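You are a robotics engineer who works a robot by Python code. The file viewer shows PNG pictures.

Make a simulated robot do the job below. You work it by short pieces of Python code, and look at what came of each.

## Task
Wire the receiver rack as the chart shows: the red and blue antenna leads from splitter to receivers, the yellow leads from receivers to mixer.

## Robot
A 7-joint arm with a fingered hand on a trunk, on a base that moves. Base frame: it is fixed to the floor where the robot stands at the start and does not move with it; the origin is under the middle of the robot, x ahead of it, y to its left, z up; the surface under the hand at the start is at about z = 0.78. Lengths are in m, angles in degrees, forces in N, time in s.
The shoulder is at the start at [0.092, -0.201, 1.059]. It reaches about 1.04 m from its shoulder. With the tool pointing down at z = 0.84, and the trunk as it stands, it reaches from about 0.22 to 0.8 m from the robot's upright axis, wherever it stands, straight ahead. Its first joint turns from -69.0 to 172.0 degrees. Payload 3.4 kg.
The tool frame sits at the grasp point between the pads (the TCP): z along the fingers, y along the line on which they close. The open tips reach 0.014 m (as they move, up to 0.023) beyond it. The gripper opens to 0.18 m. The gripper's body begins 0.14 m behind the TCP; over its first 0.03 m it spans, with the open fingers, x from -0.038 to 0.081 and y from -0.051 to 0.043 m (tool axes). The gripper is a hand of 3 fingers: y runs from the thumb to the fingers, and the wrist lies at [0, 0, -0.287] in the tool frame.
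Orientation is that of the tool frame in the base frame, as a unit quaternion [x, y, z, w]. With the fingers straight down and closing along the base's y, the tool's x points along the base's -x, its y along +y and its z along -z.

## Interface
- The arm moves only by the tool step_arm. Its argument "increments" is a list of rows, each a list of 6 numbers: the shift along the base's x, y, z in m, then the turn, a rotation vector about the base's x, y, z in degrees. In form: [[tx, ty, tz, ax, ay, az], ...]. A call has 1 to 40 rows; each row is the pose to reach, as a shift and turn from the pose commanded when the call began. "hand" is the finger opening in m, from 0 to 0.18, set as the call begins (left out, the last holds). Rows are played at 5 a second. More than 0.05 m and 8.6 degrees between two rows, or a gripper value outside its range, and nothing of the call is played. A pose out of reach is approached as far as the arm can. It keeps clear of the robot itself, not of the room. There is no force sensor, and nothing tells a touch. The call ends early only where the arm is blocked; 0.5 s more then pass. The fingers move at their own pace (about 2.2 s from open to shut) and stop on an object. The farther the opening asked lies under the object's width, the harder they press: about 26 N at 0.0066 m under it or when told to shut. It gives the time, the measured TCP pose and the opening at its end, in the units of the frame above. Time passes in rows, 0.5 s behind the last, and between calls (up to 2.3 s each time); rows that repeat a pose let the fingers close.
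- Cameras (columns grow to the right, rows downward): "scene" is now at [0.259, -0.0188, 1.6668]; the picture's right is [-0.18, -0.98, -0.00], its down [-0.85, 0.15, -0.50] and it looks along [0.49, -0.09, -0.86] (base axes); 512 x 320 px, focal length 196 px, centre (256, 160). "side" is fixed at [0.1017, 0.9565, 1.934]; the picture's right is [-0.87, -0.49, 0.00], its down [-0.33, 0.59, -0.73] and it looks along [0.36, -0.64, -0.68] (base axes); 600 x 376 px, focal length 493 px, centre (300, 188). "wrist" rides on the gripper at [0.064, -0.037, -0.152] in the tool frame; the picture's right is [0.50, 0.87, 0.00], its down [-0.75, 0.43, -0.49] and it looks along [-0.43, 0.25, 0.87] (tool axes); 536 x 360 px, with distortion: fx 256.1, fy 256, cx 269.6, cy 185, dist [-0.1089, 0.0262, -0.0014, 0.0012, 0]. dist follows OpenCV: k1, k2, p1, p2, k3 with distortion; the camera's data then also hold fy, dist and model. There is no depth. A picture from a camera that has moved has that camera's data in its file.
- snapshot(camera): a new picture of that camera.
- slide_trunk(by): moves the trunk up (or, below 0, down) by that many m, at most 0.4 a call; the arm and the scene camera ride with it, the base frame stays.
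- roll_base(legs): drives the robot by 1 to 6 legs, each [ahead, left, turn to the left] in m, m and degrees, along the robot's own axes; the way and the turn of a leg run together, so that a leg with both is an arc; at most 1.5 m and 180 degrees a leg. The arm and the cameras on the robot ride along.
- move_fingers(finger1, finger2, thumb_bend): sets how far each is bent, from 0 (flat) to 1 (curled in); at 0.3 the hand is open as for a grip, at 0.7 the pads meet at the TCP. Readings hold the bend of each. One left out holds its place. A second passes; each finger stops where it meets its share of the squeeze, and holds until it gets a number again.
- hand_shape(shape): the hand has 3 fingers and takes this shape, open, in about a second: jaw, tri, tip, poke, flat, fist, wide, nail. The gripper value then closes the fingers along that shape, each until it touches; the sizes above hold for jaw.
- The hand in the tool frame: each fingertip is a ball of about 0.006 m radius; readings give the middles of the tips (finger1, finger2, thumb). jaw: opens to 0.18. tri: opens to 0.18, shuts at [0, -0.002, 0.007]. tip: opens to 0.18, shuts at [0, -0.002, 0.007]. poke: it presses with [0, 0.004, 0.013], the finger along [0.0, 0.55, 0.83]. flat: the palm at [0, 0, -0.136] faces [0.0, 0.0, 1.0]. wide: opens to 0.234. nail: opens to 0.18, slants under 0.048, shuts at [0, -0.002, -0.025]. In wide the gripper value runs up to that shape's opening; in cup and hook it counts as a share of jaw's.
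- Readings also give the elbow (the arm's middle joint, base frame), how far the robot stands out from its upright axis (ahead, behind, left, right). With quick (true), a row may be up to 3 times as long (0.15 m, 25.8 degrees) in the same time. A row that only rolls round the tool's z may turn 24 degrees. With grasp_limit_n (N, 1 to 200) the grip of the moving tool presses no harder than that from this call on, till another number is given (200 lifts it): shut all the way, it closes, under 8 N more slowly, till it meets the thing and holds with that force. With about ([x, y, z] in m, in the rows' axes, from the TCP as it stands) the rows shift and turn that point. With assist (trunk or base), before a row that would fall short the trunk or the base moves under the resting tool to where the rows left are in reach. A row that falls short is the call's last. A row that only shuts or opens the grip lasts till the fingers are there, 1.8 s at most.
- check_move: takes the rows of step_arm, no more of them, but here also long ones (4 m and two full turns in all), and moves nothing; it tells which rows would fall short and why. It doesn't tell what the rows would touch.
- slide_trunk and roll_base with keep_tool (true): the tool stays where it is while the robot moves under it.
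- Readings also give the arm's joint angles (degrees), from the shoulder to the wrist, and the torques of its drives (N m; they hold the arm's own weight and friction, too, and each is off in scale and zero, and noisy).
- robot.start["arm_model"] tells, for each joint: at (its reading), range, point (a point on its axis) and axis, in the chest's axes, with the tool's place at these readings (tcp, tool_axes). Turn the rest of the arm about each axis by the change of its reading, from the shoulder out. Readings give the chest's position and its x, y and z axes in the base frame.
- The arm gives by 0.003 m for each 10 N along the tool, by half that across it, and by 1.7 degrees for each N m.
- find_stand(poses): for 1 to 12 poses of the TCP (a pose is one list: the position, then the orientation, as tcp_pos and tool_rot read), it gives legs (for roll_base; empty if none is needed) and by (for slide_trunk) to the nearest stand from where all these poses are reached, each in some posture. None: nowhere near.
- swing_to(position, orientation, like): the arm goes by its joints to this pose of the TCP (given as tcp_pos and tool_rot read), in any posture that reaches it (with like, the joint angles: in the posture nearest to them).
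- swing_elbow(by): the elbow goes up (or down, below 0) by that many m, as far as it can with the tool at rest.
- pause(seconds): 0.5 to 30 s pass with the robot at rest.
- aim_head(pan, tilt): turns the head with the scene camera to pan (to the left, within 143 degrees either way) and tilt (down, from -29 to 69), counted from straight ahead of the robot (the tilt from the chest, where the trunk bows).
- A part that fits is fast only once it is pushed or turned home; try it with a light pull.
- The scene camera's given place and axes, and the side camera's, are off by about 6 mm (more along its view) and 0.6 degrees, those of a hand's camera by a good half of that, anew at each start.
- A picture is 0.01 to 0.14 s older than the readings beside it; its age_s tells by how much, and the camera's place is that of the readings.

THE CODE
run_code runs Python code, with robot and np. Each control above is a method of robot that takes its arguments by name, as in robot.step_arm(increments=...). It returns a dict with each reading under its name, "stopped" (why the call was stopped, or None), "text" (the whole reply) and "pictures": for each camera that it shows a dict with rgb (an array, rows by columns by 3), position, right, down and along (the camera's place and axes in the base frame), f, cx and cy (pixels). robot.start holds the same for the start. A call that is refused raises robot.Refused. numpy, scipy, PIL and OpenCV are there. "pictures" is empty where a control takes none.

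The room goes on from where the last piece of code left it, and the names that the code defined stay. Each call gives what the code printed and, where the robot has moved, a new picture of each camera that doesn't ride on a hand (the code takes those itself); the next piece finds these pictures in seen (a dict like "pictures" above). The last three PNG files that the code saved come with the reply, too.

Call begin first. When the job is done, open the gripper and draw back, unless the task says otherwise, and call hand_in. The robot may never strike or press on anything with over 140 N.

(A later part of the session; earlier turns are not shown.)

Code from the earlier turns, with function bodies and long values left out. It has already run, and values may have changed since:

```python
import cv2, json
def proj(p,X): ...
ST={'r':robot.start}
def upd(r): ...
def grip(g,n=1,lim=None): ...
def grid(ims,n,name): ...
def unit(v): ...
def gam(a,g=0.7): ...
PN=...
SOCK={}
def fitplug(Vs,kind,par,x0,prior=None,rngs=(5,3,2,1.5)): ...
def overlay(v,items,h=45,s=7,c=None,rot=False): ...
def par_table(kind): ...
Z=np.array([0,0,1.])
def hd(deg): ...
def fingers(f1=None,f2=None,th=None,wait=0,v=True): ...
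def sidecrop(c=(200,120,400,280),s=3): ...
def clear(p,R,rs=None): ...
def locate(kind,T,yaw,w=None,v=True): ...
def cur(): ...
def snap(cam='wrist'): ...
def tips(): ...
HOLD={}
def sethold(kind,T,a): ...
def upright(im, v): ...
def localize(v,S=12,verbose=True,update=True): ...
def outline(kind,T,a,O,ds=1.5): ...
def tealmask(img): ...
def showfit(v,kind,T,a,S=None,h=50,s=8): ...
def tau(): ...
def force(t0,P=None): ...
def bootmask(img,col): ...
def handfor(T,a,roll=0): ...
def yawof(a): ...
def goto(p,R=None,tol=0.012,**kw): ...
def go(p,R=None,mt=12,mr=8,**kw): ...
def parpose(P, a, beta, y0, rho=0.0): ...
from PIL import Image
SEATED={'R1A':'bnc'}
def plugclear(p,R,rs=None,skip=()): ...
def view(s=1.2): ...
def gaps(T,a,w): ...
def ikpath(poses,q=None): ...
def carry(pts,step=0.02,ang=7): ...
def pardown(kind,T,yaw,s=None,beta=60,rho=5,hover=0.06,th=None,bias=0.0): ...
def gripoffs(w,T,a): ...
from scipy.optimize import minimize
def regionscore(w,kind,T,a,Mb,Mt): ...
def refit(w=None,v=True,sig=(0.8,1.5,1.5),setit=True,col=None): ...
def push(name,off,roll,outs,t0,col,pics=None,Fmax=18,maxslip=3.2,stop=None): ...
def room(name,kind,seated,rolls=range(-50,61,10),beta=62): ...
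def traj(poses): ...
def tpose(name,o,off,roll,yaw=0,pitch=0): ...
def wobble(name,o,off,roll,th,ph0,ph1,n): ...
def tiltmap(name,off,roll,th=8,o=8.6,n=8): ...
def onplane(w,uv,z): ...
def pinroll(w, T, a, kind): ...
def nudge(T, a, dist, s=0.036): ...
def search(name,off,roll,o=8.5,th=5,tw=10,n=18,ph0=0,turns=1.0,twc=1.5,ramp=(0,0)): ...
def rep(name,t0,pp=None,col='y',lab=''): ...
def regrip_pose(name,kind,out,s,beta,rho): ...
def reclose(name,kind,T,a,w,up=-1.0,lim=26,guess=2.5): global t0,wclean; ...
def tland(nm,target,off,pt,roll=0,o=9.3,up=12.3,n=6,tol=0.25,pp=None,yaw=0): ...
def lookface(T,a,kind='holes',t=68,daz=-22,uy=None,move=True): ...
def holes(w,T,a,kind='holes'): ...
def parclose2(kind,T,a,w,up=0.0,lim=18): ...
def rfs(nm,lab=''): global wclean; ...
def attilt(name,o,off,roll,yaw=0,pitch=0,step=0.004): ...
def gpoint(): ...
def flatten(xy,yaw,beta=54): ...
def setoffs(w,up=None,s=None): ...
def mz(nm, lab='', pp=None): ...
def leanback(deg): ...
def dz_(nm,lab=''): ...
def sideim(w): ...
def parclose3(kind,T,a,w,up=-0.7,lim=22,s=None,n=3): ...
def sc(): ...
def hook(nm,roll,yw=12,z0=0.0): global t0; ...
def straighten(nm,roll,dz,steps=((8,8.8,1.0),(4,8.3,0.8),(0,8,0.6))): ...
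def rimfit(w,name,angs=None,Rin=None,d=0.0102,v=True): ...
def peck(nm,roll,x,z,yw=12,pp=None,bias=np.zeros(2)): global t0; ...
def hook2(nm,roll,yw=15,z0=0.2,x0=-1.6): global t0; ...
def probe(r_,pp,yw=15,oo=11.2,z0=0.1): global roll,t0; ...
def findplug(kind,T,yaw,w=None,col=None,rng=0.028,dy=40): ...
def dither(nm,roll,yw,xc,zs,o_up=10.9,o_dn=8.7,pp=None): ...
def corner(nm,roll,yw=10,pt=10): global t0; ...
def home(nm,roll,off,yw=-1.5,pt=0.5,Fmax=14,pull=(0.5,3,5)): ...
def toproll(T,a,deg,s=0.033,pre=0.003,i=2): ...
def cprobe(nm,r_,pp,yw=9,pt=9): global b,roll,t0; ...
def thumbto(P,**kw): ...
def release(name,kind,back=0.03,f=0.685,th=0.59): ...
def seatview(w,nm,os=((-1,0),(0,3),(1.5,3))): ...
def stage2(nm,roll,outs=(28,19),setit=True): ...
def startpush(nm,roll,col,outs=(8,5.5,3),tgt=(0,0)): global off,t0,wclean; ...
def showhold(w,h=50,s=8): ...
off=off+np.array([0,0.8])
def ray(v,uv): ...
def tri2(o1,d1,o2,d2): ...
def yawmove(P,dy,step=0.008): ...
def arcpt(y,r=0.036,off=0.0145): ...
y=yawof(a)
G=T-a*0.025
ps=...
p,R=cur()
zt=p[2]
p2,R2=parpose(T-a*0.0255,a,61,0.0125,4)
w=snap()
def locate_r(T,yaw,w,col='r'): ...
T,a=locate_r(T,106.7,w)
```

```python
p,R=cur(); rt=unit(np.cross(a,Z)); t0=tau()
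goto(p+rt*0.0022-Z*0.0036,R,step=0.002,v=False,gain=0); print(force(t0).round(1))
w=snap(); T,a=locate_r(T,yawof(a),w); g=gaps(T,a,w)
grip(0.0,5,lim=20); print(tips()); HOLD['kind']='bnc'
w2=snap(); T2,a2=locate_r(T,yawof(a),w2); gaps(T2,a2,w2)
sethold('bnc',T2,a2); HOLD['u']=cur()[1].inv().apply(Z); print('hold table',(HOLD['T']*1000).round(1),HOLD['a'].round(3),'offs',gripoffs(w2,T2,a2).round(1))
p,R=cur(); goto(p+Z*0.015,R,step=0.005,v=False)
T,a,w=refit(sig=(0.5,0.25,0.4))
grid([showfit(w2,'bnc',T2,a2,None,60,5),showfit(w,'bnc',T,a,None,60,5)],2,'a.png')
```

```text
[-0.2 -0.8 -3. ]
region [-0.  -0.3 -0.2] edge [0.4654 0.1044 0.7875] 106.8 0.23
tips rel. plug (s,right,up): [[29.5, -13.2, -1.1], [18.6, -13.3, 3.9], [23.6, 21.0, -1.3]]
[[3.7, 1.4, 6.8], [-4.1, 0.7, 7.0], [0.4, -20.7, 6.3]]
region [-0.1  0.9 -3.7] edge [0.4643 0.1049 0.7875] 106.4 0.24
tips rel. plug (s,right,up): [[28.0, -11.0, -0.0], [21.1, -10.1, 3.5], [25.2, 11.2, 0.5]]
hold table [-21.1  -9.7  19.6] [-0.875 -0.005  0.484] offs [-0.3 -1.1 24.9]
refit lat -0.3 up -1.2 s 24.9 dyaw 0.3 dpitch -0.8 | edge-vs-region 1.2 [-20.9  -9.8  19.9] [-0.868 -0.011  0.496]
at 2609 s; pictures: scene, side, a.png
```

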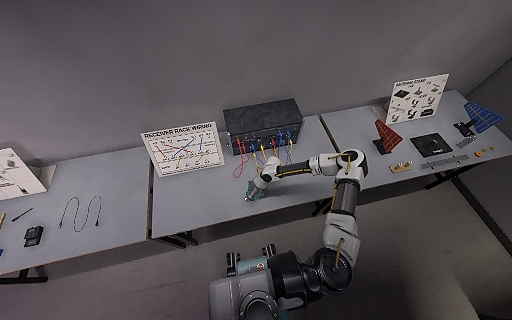

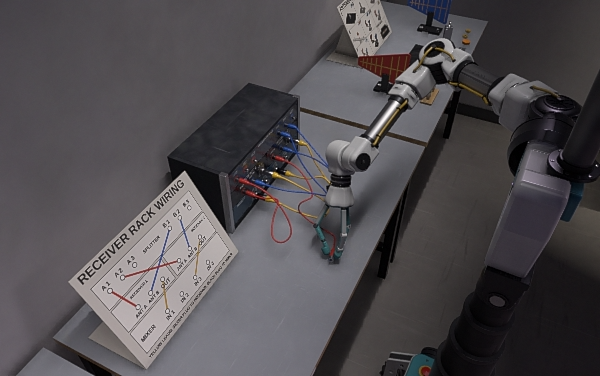

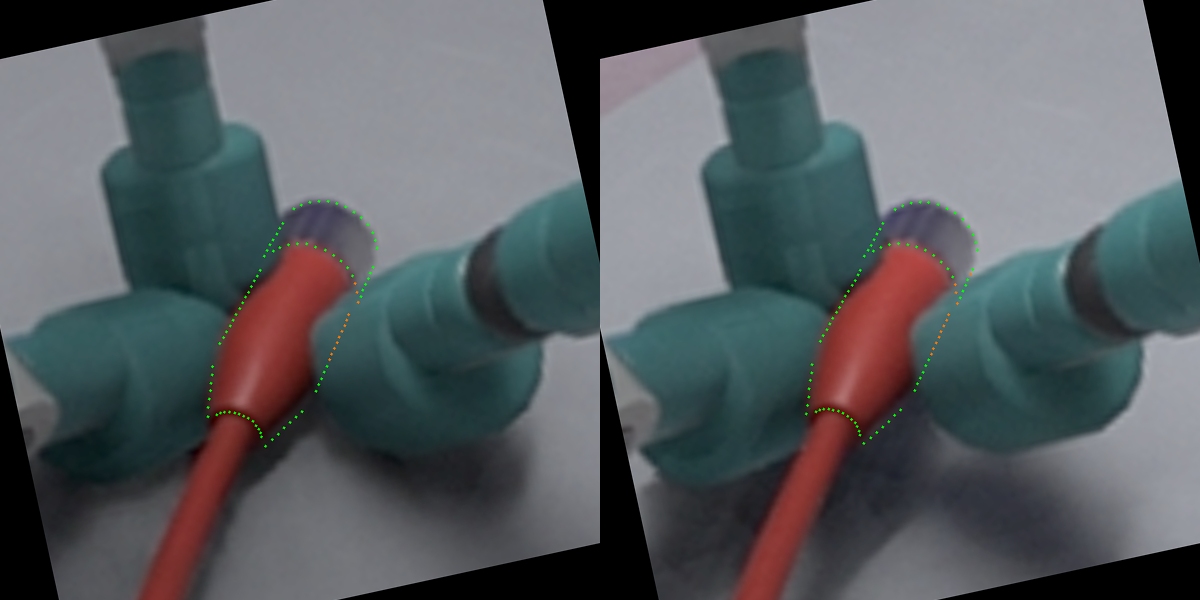

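```python
carry([([0.49,0.07,0.87],98),([0.52,0.06,0.95],68)],step=0.012,ang=5); i0=sidecrop((230,100,410,270),4)
carry([([0.57,0.045,0.99],35),([0.64,0.03,0.99],3)],step=0.012,ang=5); i1=sidecrop((230,100,410,270),4)
w=localize(snap(),S=25)
T,a,w=refit(w,sig=(0.5,0.25,0.4),setit=False); print((w['R'].inv().apply(T-w['tcp'])*1000).round(1),w['R'].inv().apply(a).round(3))
grid([i0,i1,showfit(w,'bnc',T,a,None,60,4),view(1.3)],2,'a.png'); print(ST['r']['joint angles'])
```

```text
labels 12 dp [-0.4  1.4 -0.1] dr [0.13 0.11 0.11] rms 0.03
refit lat -0.4 up -1.2 s 24.9 dyaw 0.7 dpitch 3.2 | edge-vs-region 0.8 [-20.9  -9.8  19.9] [-0.868 -0.011  0.496]
[-21.6  -9.9  18.8] [-0.895 -0.019  0.446]
[99.5, 40.5, -114.8, 119.9, 54.7, -61.8, -0.9]
at 2617 s; pictures: scene, side, a.png
```

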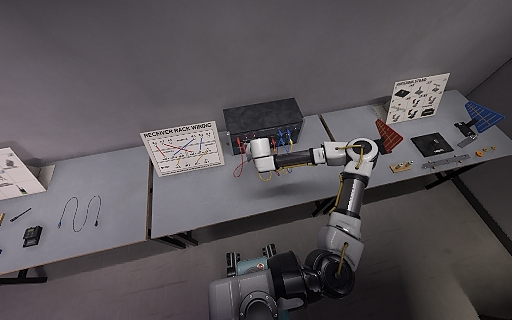

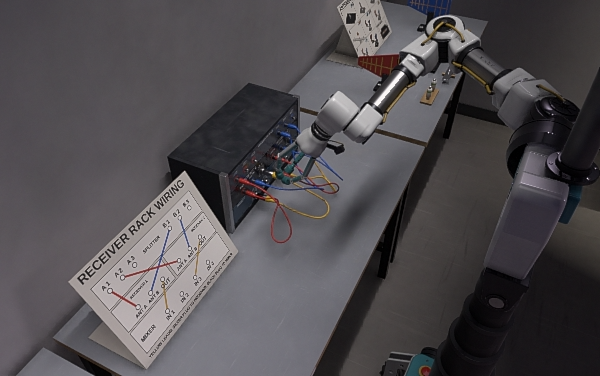

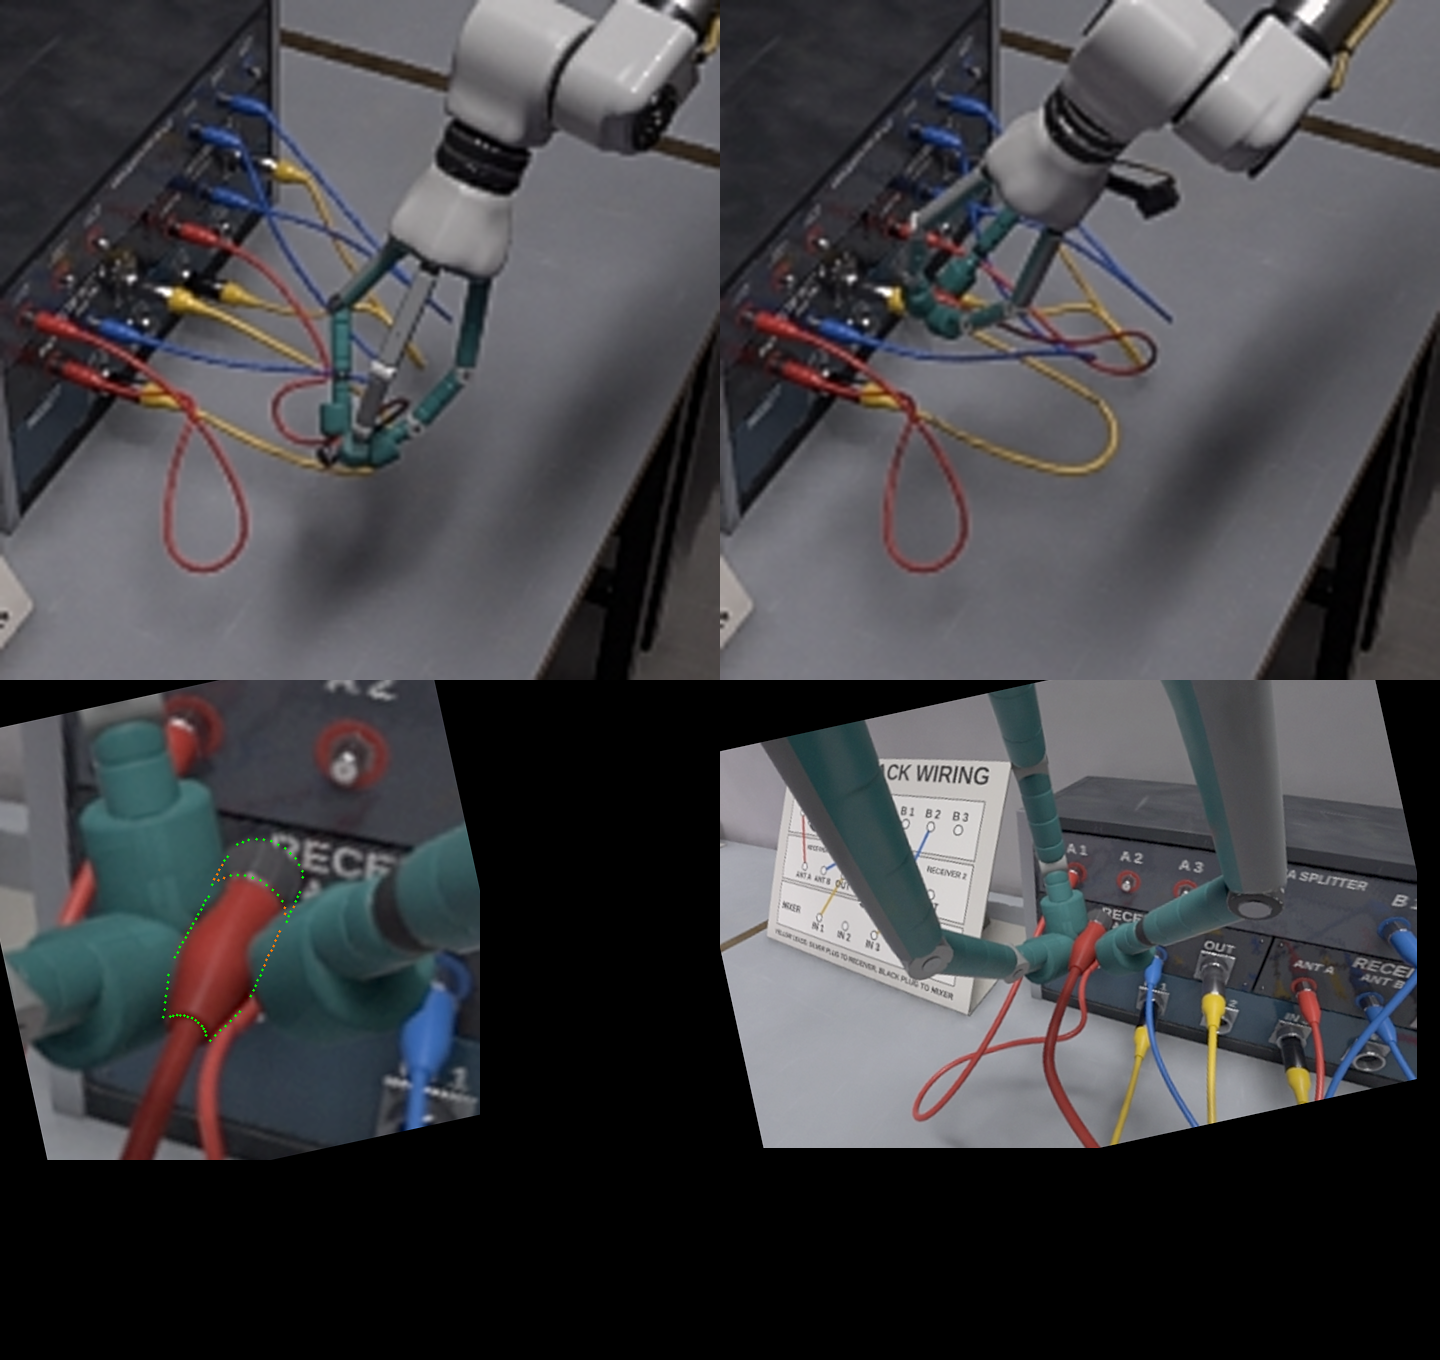

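```python
refit(w,sig=(0.5,0.25,0.4),v=False); nm='A2'; roll=8
p,R=handfor(SOCK[nm]-PN*0.055+Z*0.01,PN,roll); print(plugclear(p,R)['A1']); go(p,R,step=0.01,ang=4,v=False)
w=localize(snap(),S=25); Hk=(HOLD['T'].copy(),HOLD['a'].copy())
stage2(nm,roll)
p,R=handfor(SOCK[nm]+PN*0.001,PN,roll); print(plugclear(p,R)['A1'],clear(p,R)['rack'])
Image.fromarray(sidecrop((230,100,410,270),4)).save('c.png')
```

```text
(np.float64(34.0), 12)
labels 8 dp [-0.1 -0.1 -0.8] dr [-0.1   0.02 -0.28] rms 0.05
refit lat -0.6 up -1.1 s 25.0 dyaw 0.2 dpitch 1.2 | edge-vs-region 0.5 [-21.6  -9.9  18.8] [-0.895 -0.019  0.446]
[-21.8  -9.8  18.3] [-0.904 -0.021  0.427]
refit lat -0.5 up -1.2 s 24.7 dyaw -1.0 dpitch 0.3 | edge-vs-region 0.9 [-21.6  -9.9  18.8] [-0.895 -0.019  0.446]
[-21.3  -9.5  18.6] [-0.897 -0.002  0.443]
[[3.7, 1.4, 6.8], [-3.5, 0.5, 7.1], [0.4, -20.7, 6.3]]
(np.float64(15.2), 2) (np.float64(3.3), 13)
at 2621 s; pictures: scene, side, a.png, c.png
```

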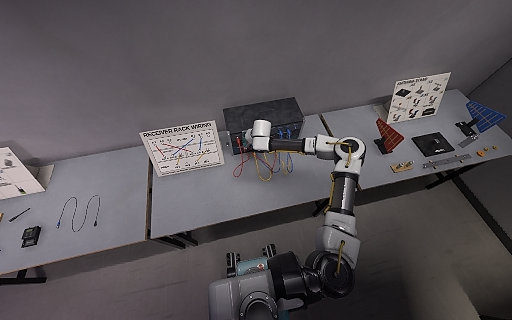

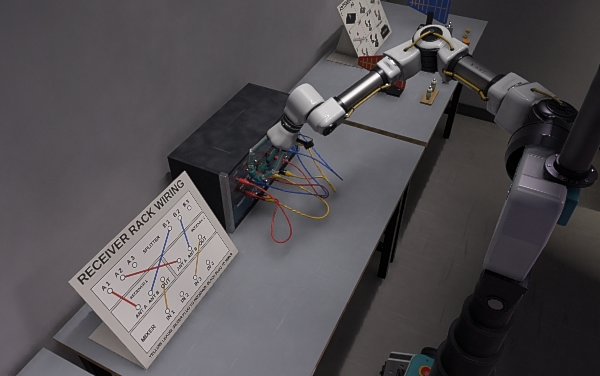

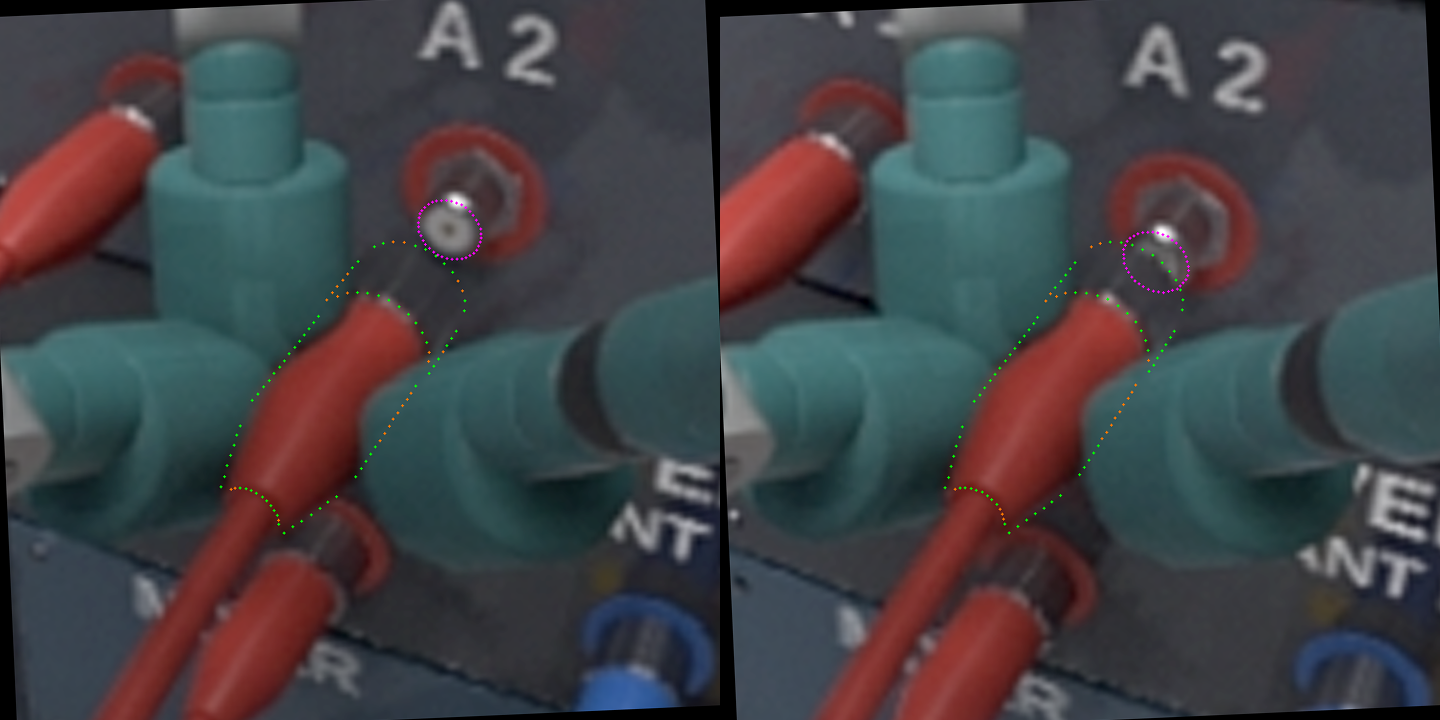

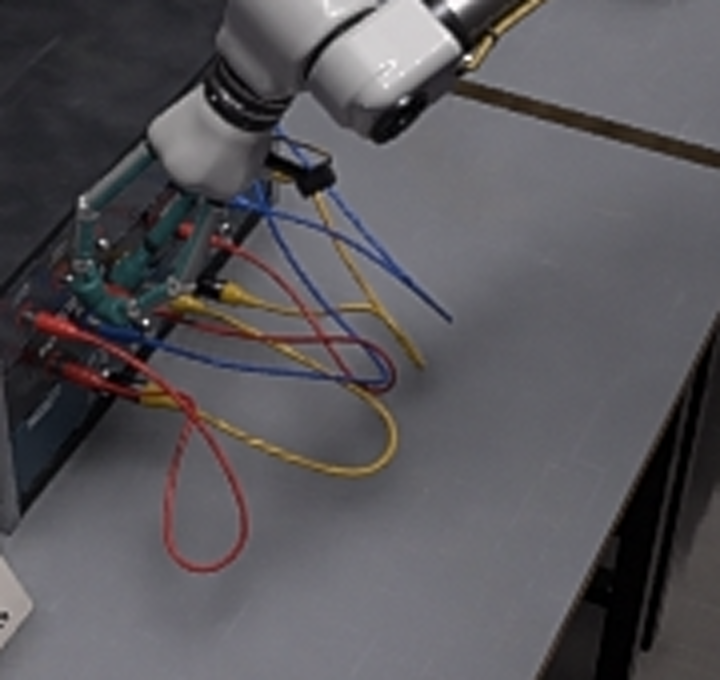

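```python
startpush(nm,roll,'r')
```

```text
land off [0. 0.] hand [11.3 -0.1 -0.7] slip [ 0.3 -0.1]
land off [0.1 0.5] hand [11.7  0.6 -0.3] slip [ 1.3 -0.1]
land off [-0.3  0.7] hand [11.3  0.3  0.4] slip [ 0.2 -0.1]
True [-0.4  0.   0.5]
cmd 8.0 F [ 3.  -0.8 -1.4] hand [ 9.3 -0.   0.1] slip [ 2.  -0.2] out 11.2
cmd 5.5 F [ 3.9 -0.7 -0.7] hand [ 7.6 -0.2  0.5] slip [1.3 0.1] out 8.9
cmd 3.0 F [ 6.  -0.9 -1.3] hand [ 6.  -0.4 -0. ] slip [0.8 0.3] out 6.7
[[3.7, 1.4, 6.8], [-3.5, 0.5, 7.1], [0.0, -20.1, 4.8]]
at 2628 s; pictures: scene, side, a.png
```

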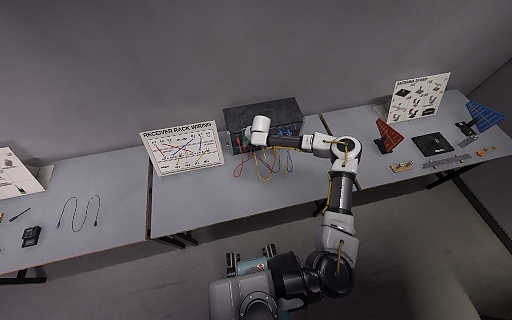

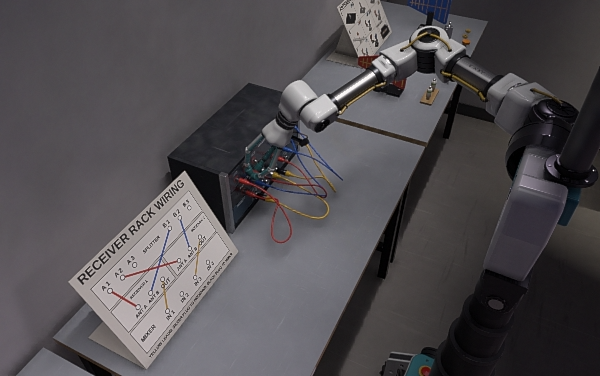

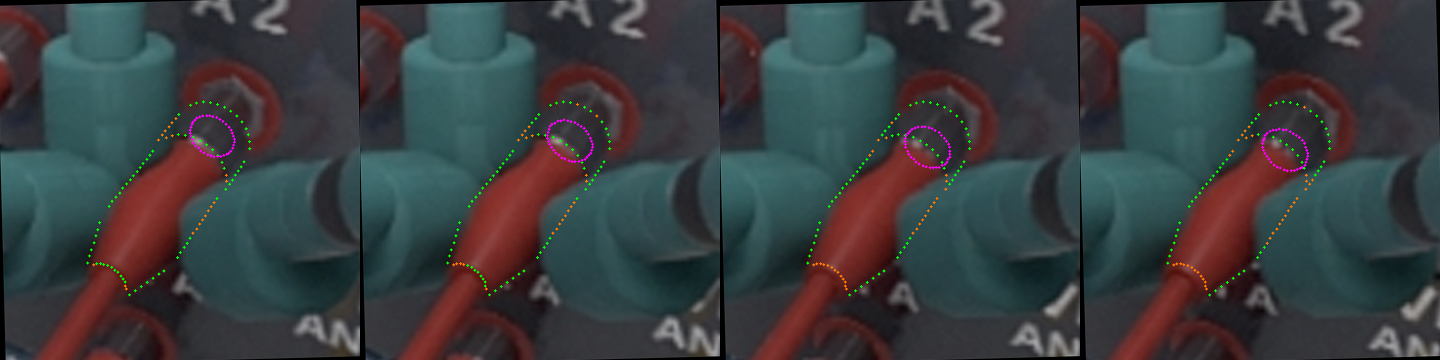

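```python
pp=[]
log=push(nm,off,roll,[0.5,-2,-4,-6,-8],t0,'r',pics=pp,Fmax=14.5,maxslip=4); print(tips())
grid([showhold(w,50,4) for w in pp],3,'c.png')
```

```text
cmd 0.5 F [10.8 -1.3 -2. ] hand [ 4.4 -0.2 -0. ] slip [1.1 0.4] out 5.5
cmd -2.0 F [11.5 -0.6 -0.9] hand [3.5 0.2 0.2] slip [1.1 0.3] out 4.6
cmd -4.0 F [ 9.6 -0.6 -1.2] hand [-0.1  0.2 -0.2] slip [1.1 0. ] out 1.0
cmd -6.0 F [10.  -0.5 -0.9] hand [-0.9  0.2  0.2] slip [1.1 0.1] out 0.3
cmd -8.0 F [15.6 -0.5 -2.8] hand [-1.4  0.1  0.2] slip [1.1 0.2] out -0.3
[[5.4, 1.2, 7.2], [-1.8, 0.2, 6.8], [0.0, -20.1, 4.8]]
at 2631 s; pictures: scene, side, c.png
```

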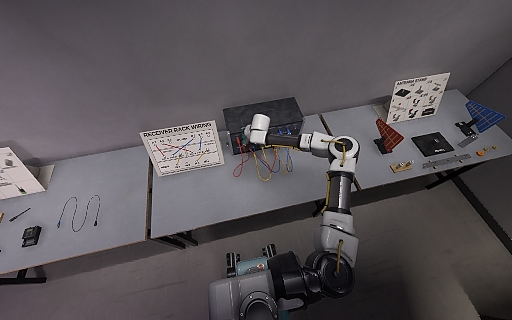

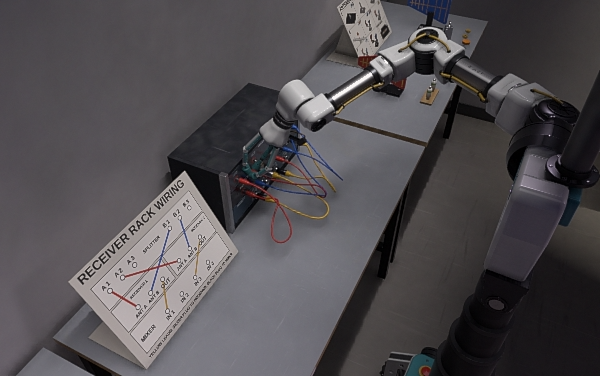

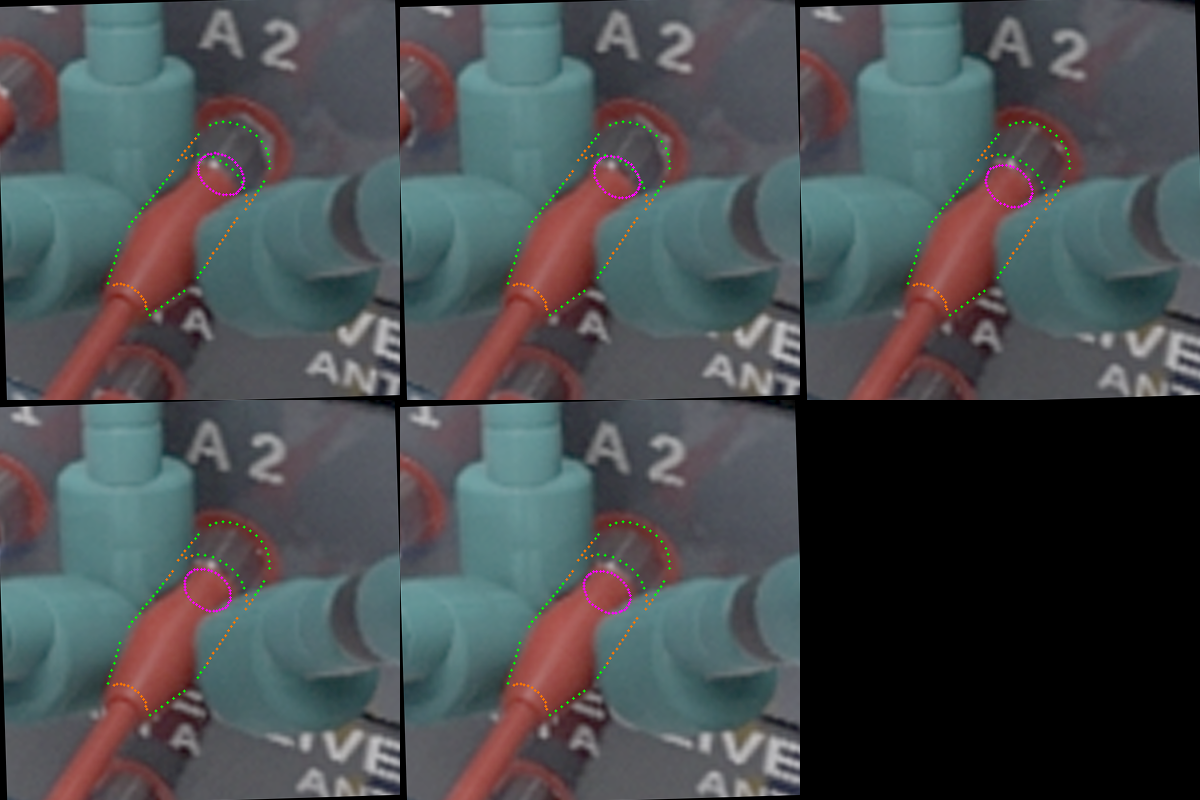

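```python
log=push(nm,off,roll,[-3,0,2.5],t0,'r',Fmax=20,maxslip=5,stop=lambda o,out,F:F<-3.5 or out>2)
log=push(nm,off,roll,[-3.5,-7,-0.3],t0,'r',Fmax=20,maxslip=5)
w=release(nm,'bnc',f=0.695,th=0.59); seatview(w,nm,((0,0),(0,4),(2,4))); print(tips())
```

```text
cmd -3.0 F [ 7.9 -0.5 -1.5] hand [-0.9  0.1  0.3] slip [1.1 0.2] out 0.2
cmd 0.0 F [ 0.7 -1.  -0.5] hand [-0.2  0.   0.5] slip [1.1 0.2] out 0.9
cmd 2.5 F [-4.5 -0.2 -0.4] hand [ 0.8 -0.2  0.8] slip [ 0.  -0.2] out 0.8
cmd -3.5 F [ 3.8  0.4 -1.9] hand [-0.4  0.1  0.8] slip [1.1 0.2] out 0.7
cmd -7.0 F [11.4 -0.1 -2.5] hand [-1.1  0.   0.8] slip [1.2 0.1] out 0.1
cmd -0.3 F [ 0.3 -0.5 -0.7] hand [-0.3 -0.1  0.8] slip [ 1.2 -0. ] out 1.0
bend [0.69, 0.69, 0.59] tips mm [[6.9, 3.8, 7.4], [-8.2, 3.7, 6.9], [-0.7, -31.1, 6.6]] gap 0.0206 
A2 depth-fit out 0.9 yaw 1.0 pitch 0.4 e 0.20
[[6.9, 3.8, 7.4], [-8.2, 3.7, 6.9], [-0.7, -31.1, 6.6]]
at 2639 s; pictures: scene, side, b.png
```

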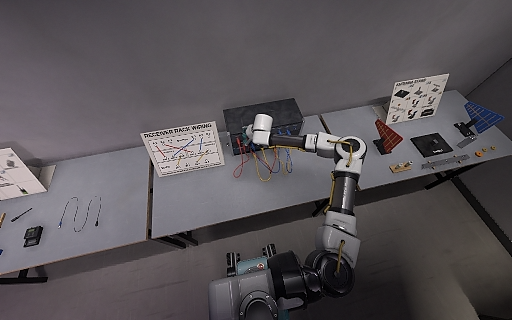

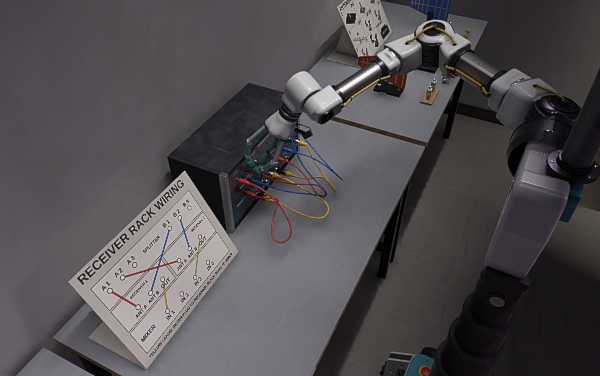

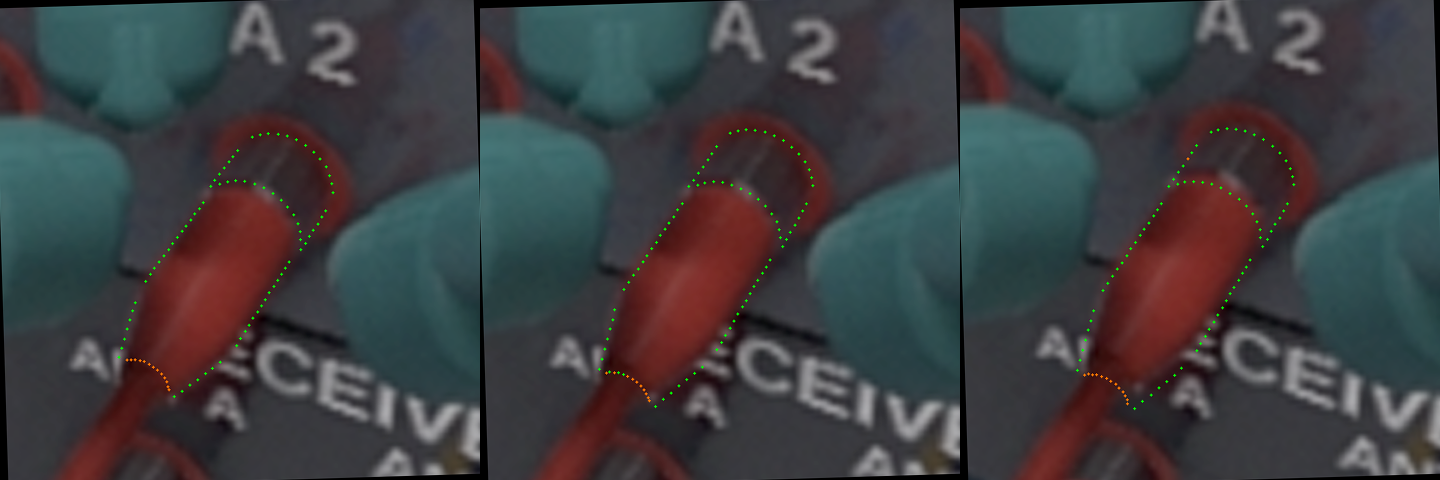

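```python
p,R=cur(); go(p+np.array([-0.04,0.0,0.05]),R,step=0.012,v=False)
go(*parpose([0.66,0.03,1.04],hd(2),62,0.0125,0),step=0.02,v=False)
fingers(0.35,0.35,0.35,wait=0.6)
V=[]
for y in (0.07,0.0,-0.07,-0.14,-0.21):
    go(*parpose([0.68,y,1.03],hd(2),62,0.0125,0),step=0.02,v=False); V.append(localize(snap(),S=25))
grid([gam(upright(v['rgb'].copy(),v),0.7) for v in V],3,'a.png')
```

```text
bend [0.35, 0.35, 0.35] tips mm [[73.9, 42.1, 7.8], [-74.1, 42.3, 7.8], [-0.5, -84.4, 5.8]] gap 0.1321 
labels 18 dp [0.3 0.4 0.2] dr [0.02 0.02 0.04] rms 0.04
labels 20 dp [-0.1  0.7 -0.9] dr [0.05 0.05 0.09] rms 0.04
labels 19 dp [0.1 0.2 0.2] dr [ 0.13  0.08 -0.2 ] rms 0.03
labels 25 dp [0.7 0.4 0.3] dr [-0.2  -0.09  0.18] rms 0.04
labels 23 dp [ 0.3  0.2 -0.3] dr [-0.05  0.04 -0.13] rms 0.05
at 2650 s; pictures: scene, side, a.png
```

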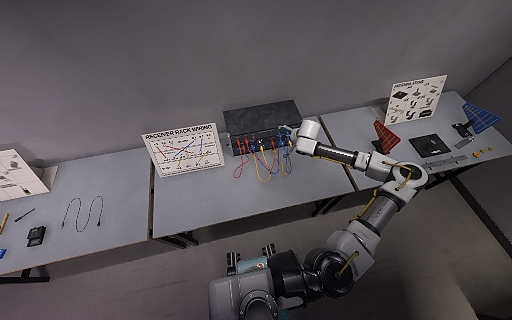

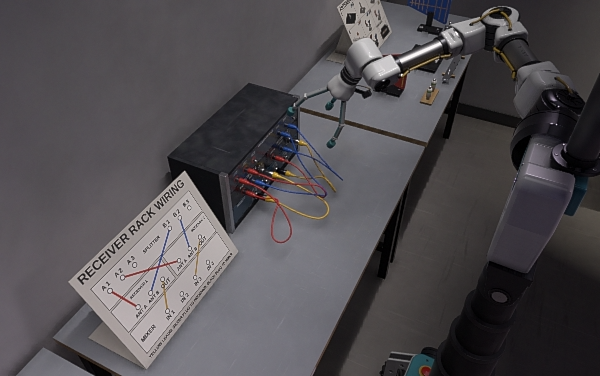

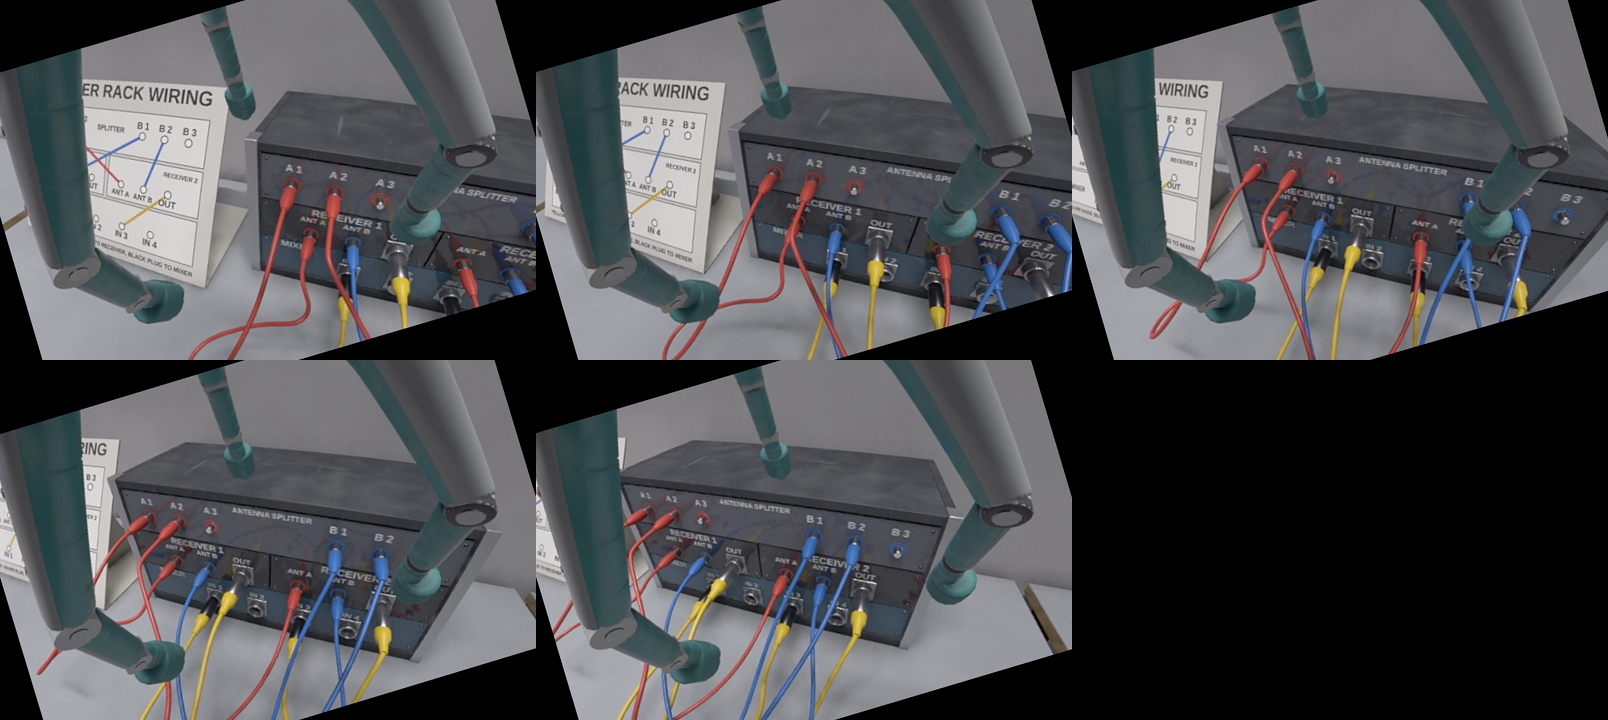

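```python
def chk(v,nm,h=26,s=7):
    kind=SEATED[nm]; o=0 if kind=='bnc' else 0.0025
    a=unit(PN+Z*np.radians(2)); T=SOCK[nm]-PN*o
    c=proj(v,T-a*(0.03 if kind=='xlr' else 0.018)); v2=dict(v); v2['rgb']=gam(v['rgb'],0.7)
    if kind=='xlr': h=int(h*1.4); s=5
    im=overlay(v2,[],h,s,c=c); uv=proj(v,outline(kind,T,a,v['position'])[0])
    for u in uv[::2]: cv2.circle(im,(int(round((u[0]-c[0]+h)*s)),int(round((u[1]-c[1]+h)*s))),1,(0,255,0),-1)
    im=np.ascontiguousarray(upright(im,v)); cv2.putText(im,nm,(5,20),0,0.7,(255,255,255),2); return im
sel=[('A1',1),('A2',2),('B1',4),('B2',4),('R1A',0),('R1B',2),('R2A',3),('R2B',4),('R1O',2),('R2O',4),('IN1',2),('IN3',4)]
grid([chk(V[i],n) for n,i in sel],4,'a.png')
```

```text
at 2650 s; pictures: a.png
```

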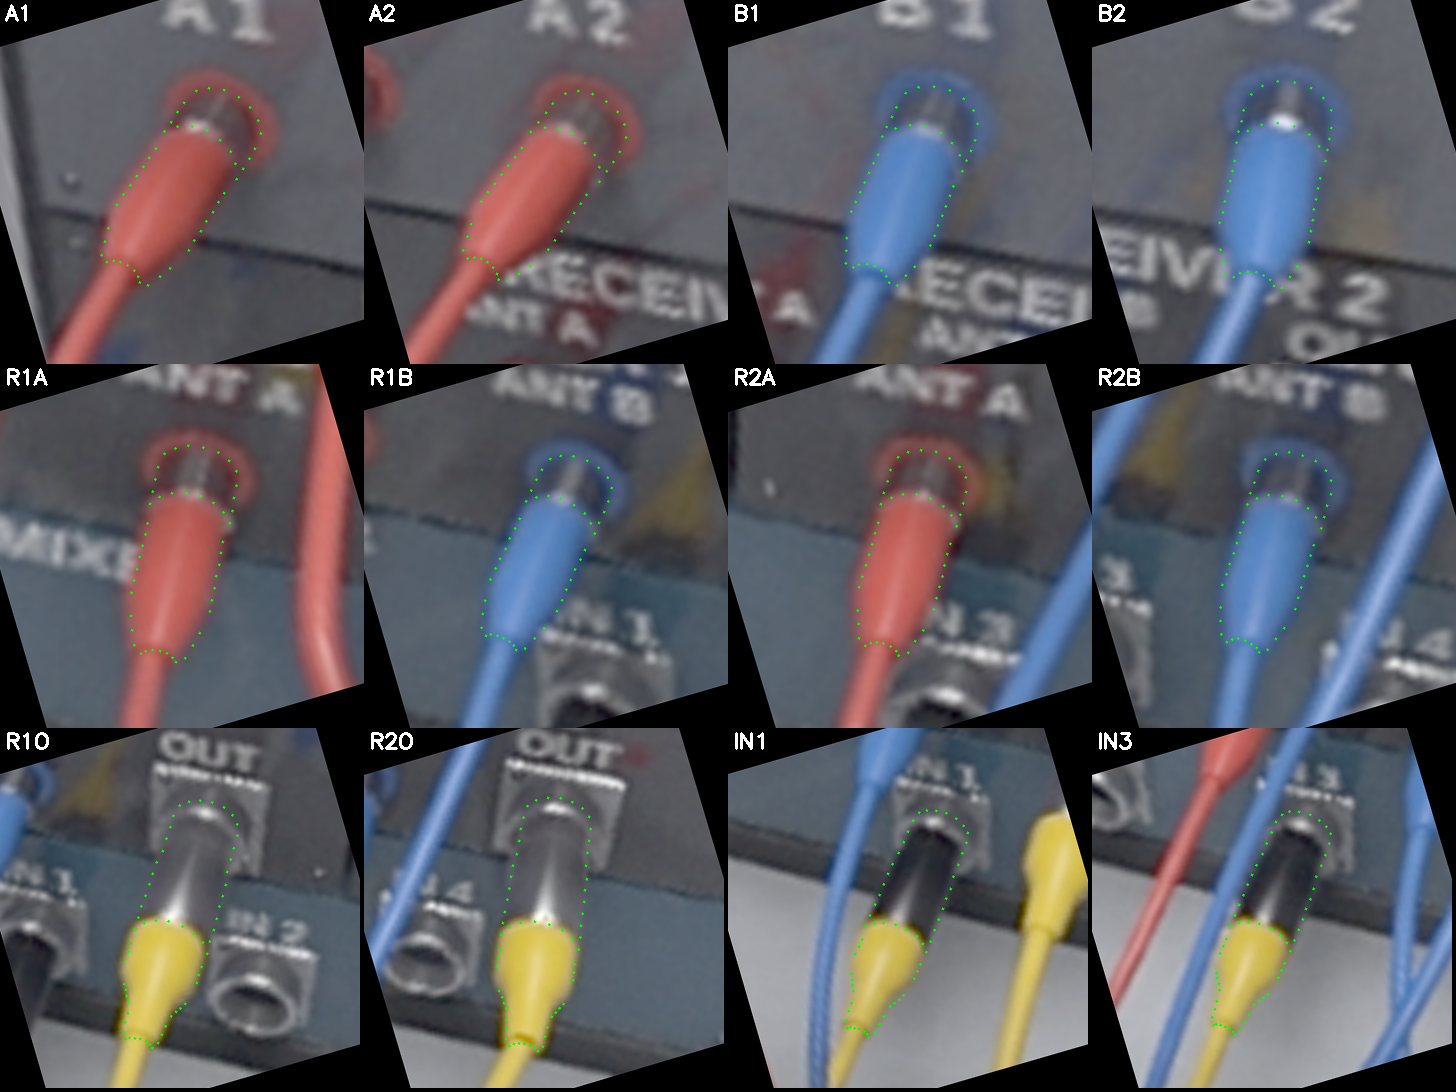

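```python
upd(robot.pause(seconds=30))
V2={}
for i,y in ((4,-0.21),(3,-0.14),(2,-0.07),(1,0.0),(0,0.07)):
    go(*parpose([0.68,y,1.03],hd(2),62,0.0125,0),step=0.02,v=False); V2[i]=localize(snap(),S=25,verbose=False)
grid([chk(V2[i],n) for n,i in sel],4,'a.png')
go(*parpose([0.60,0.16,1.05],hd(22),60,0.0125,0),step=0.02,v=False); fingers(0.1,0.1,0.1,wait=0.6,v=False)
Image.fromarray(view(2.2)).save('b.png')
```

```text
at 2690 s; pictures: scene, side, a.png, b.png
```

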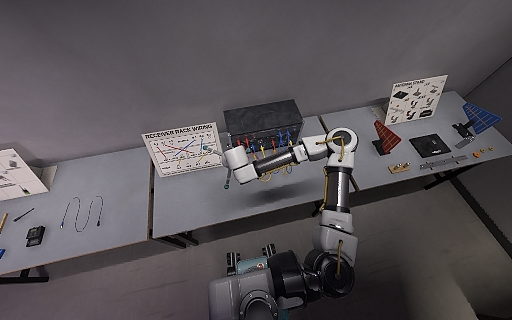

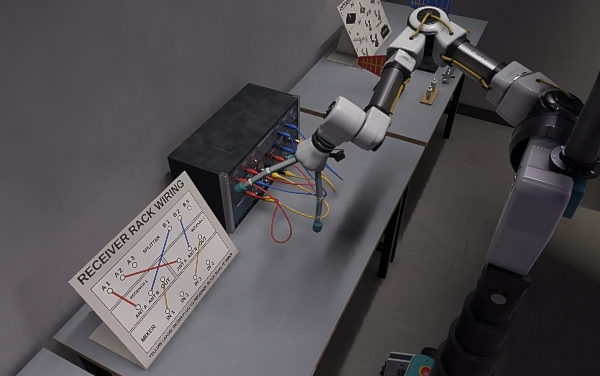

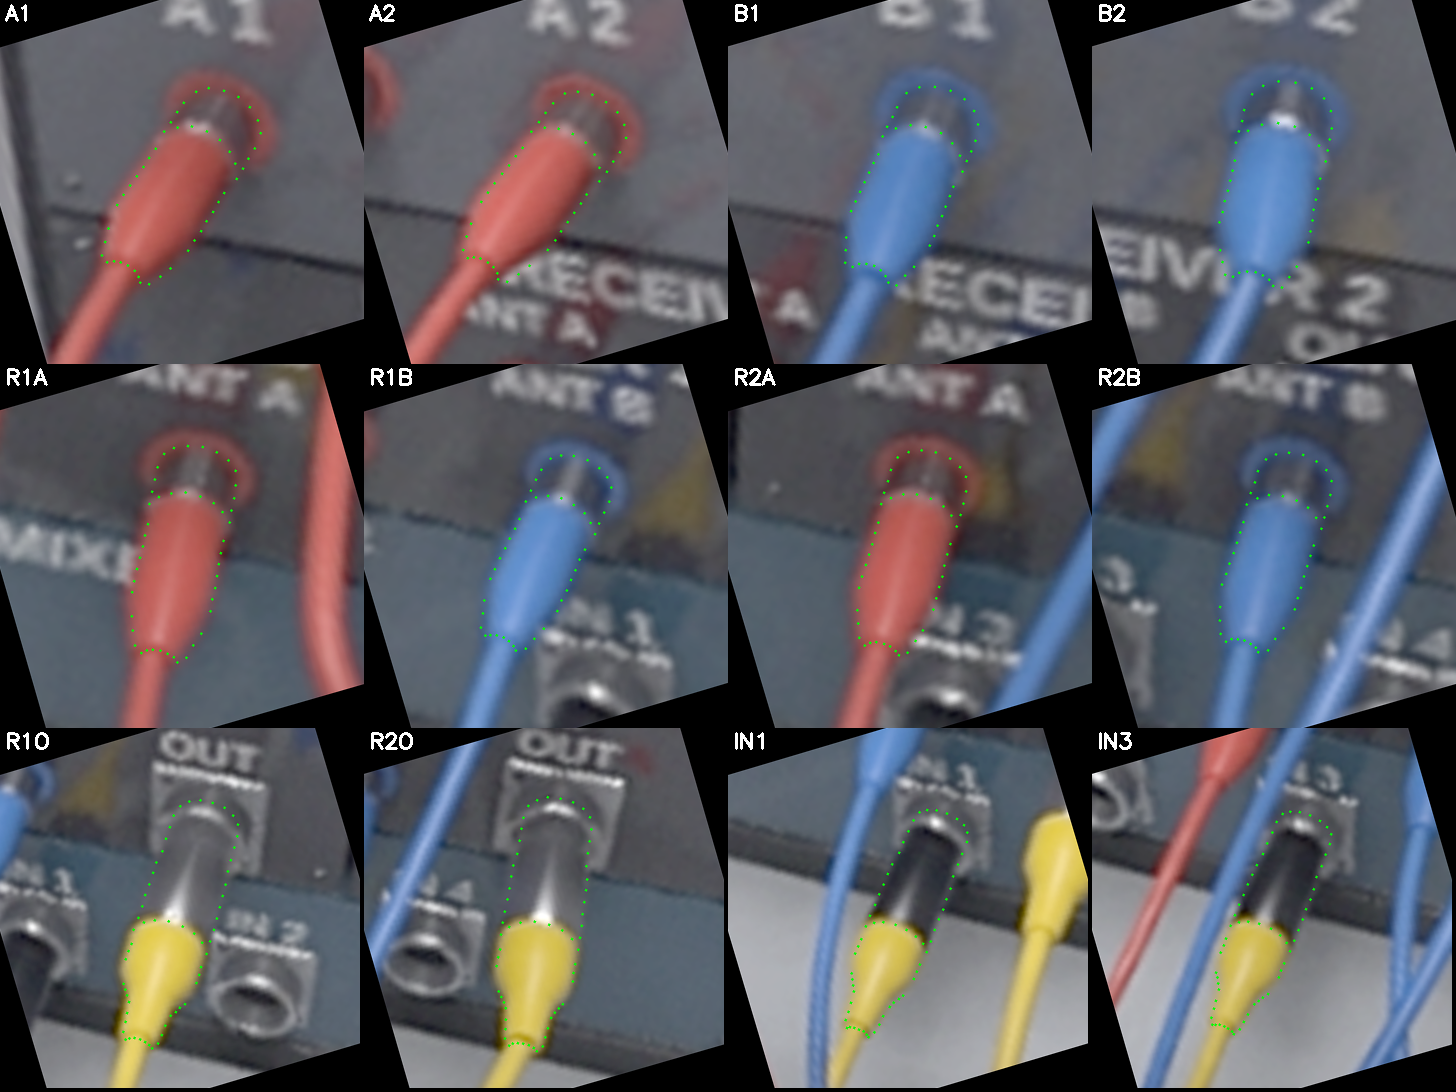

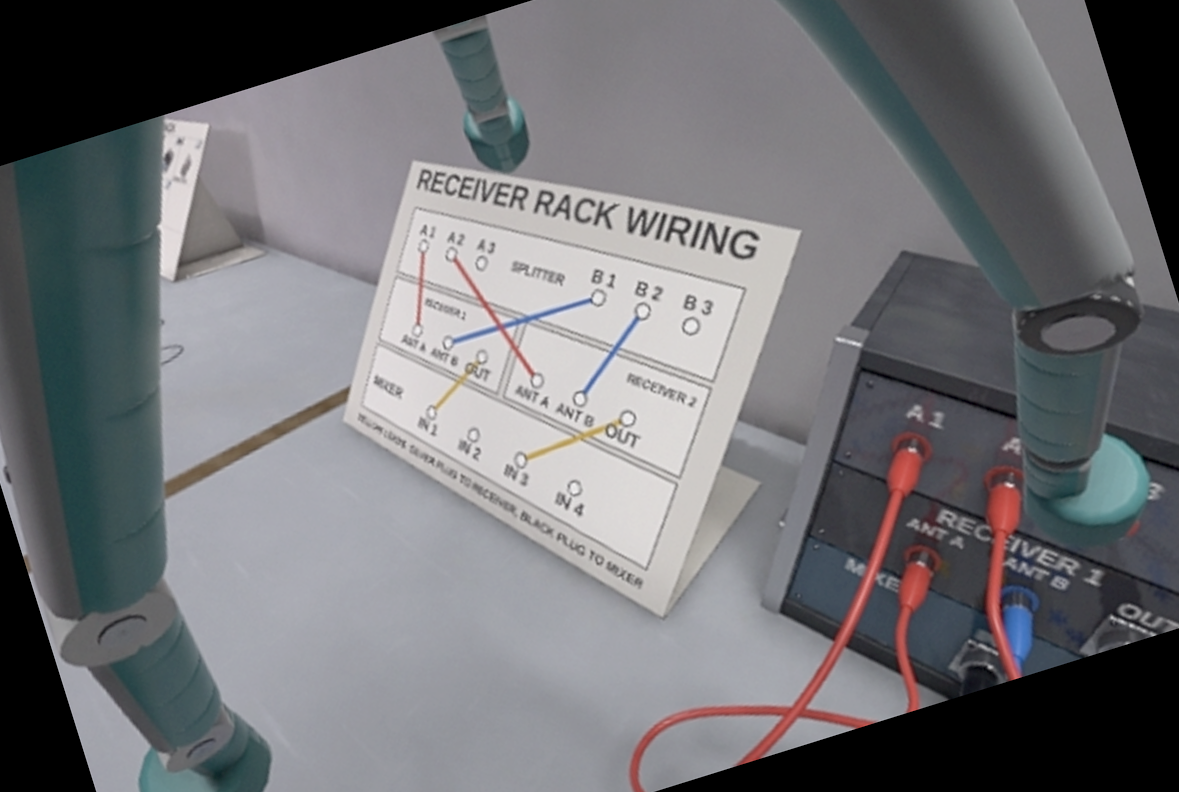

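```python
go(*parpose([0.53,0.02,1.06],hd(0),72,0.0125,0),step=0.02,v=False)
go(*parpose([0.52,-0.06,1.05],hd(0),76,0.0125,0),step=0.02,v=False)
Image.fromarray(view(2.2)).save('b.png')
grip(0.18,3)
go(*parpose([0.47,-0.10,1.12],hd(-20),88,0.0125,0),step=0.02,v=False)
upd(robot.pause(seconds=2)); print(ST['r']['tcp_pos'],ST['r']['finger_gap'])
Image.fromarray(sidecrop((60,70,420,376),3)).save('c.png')
```

```text
[0.4734, -0.0903, 1.1257] 0.18
at 2698 s; pictures: scene, side, b.png, c.png
```

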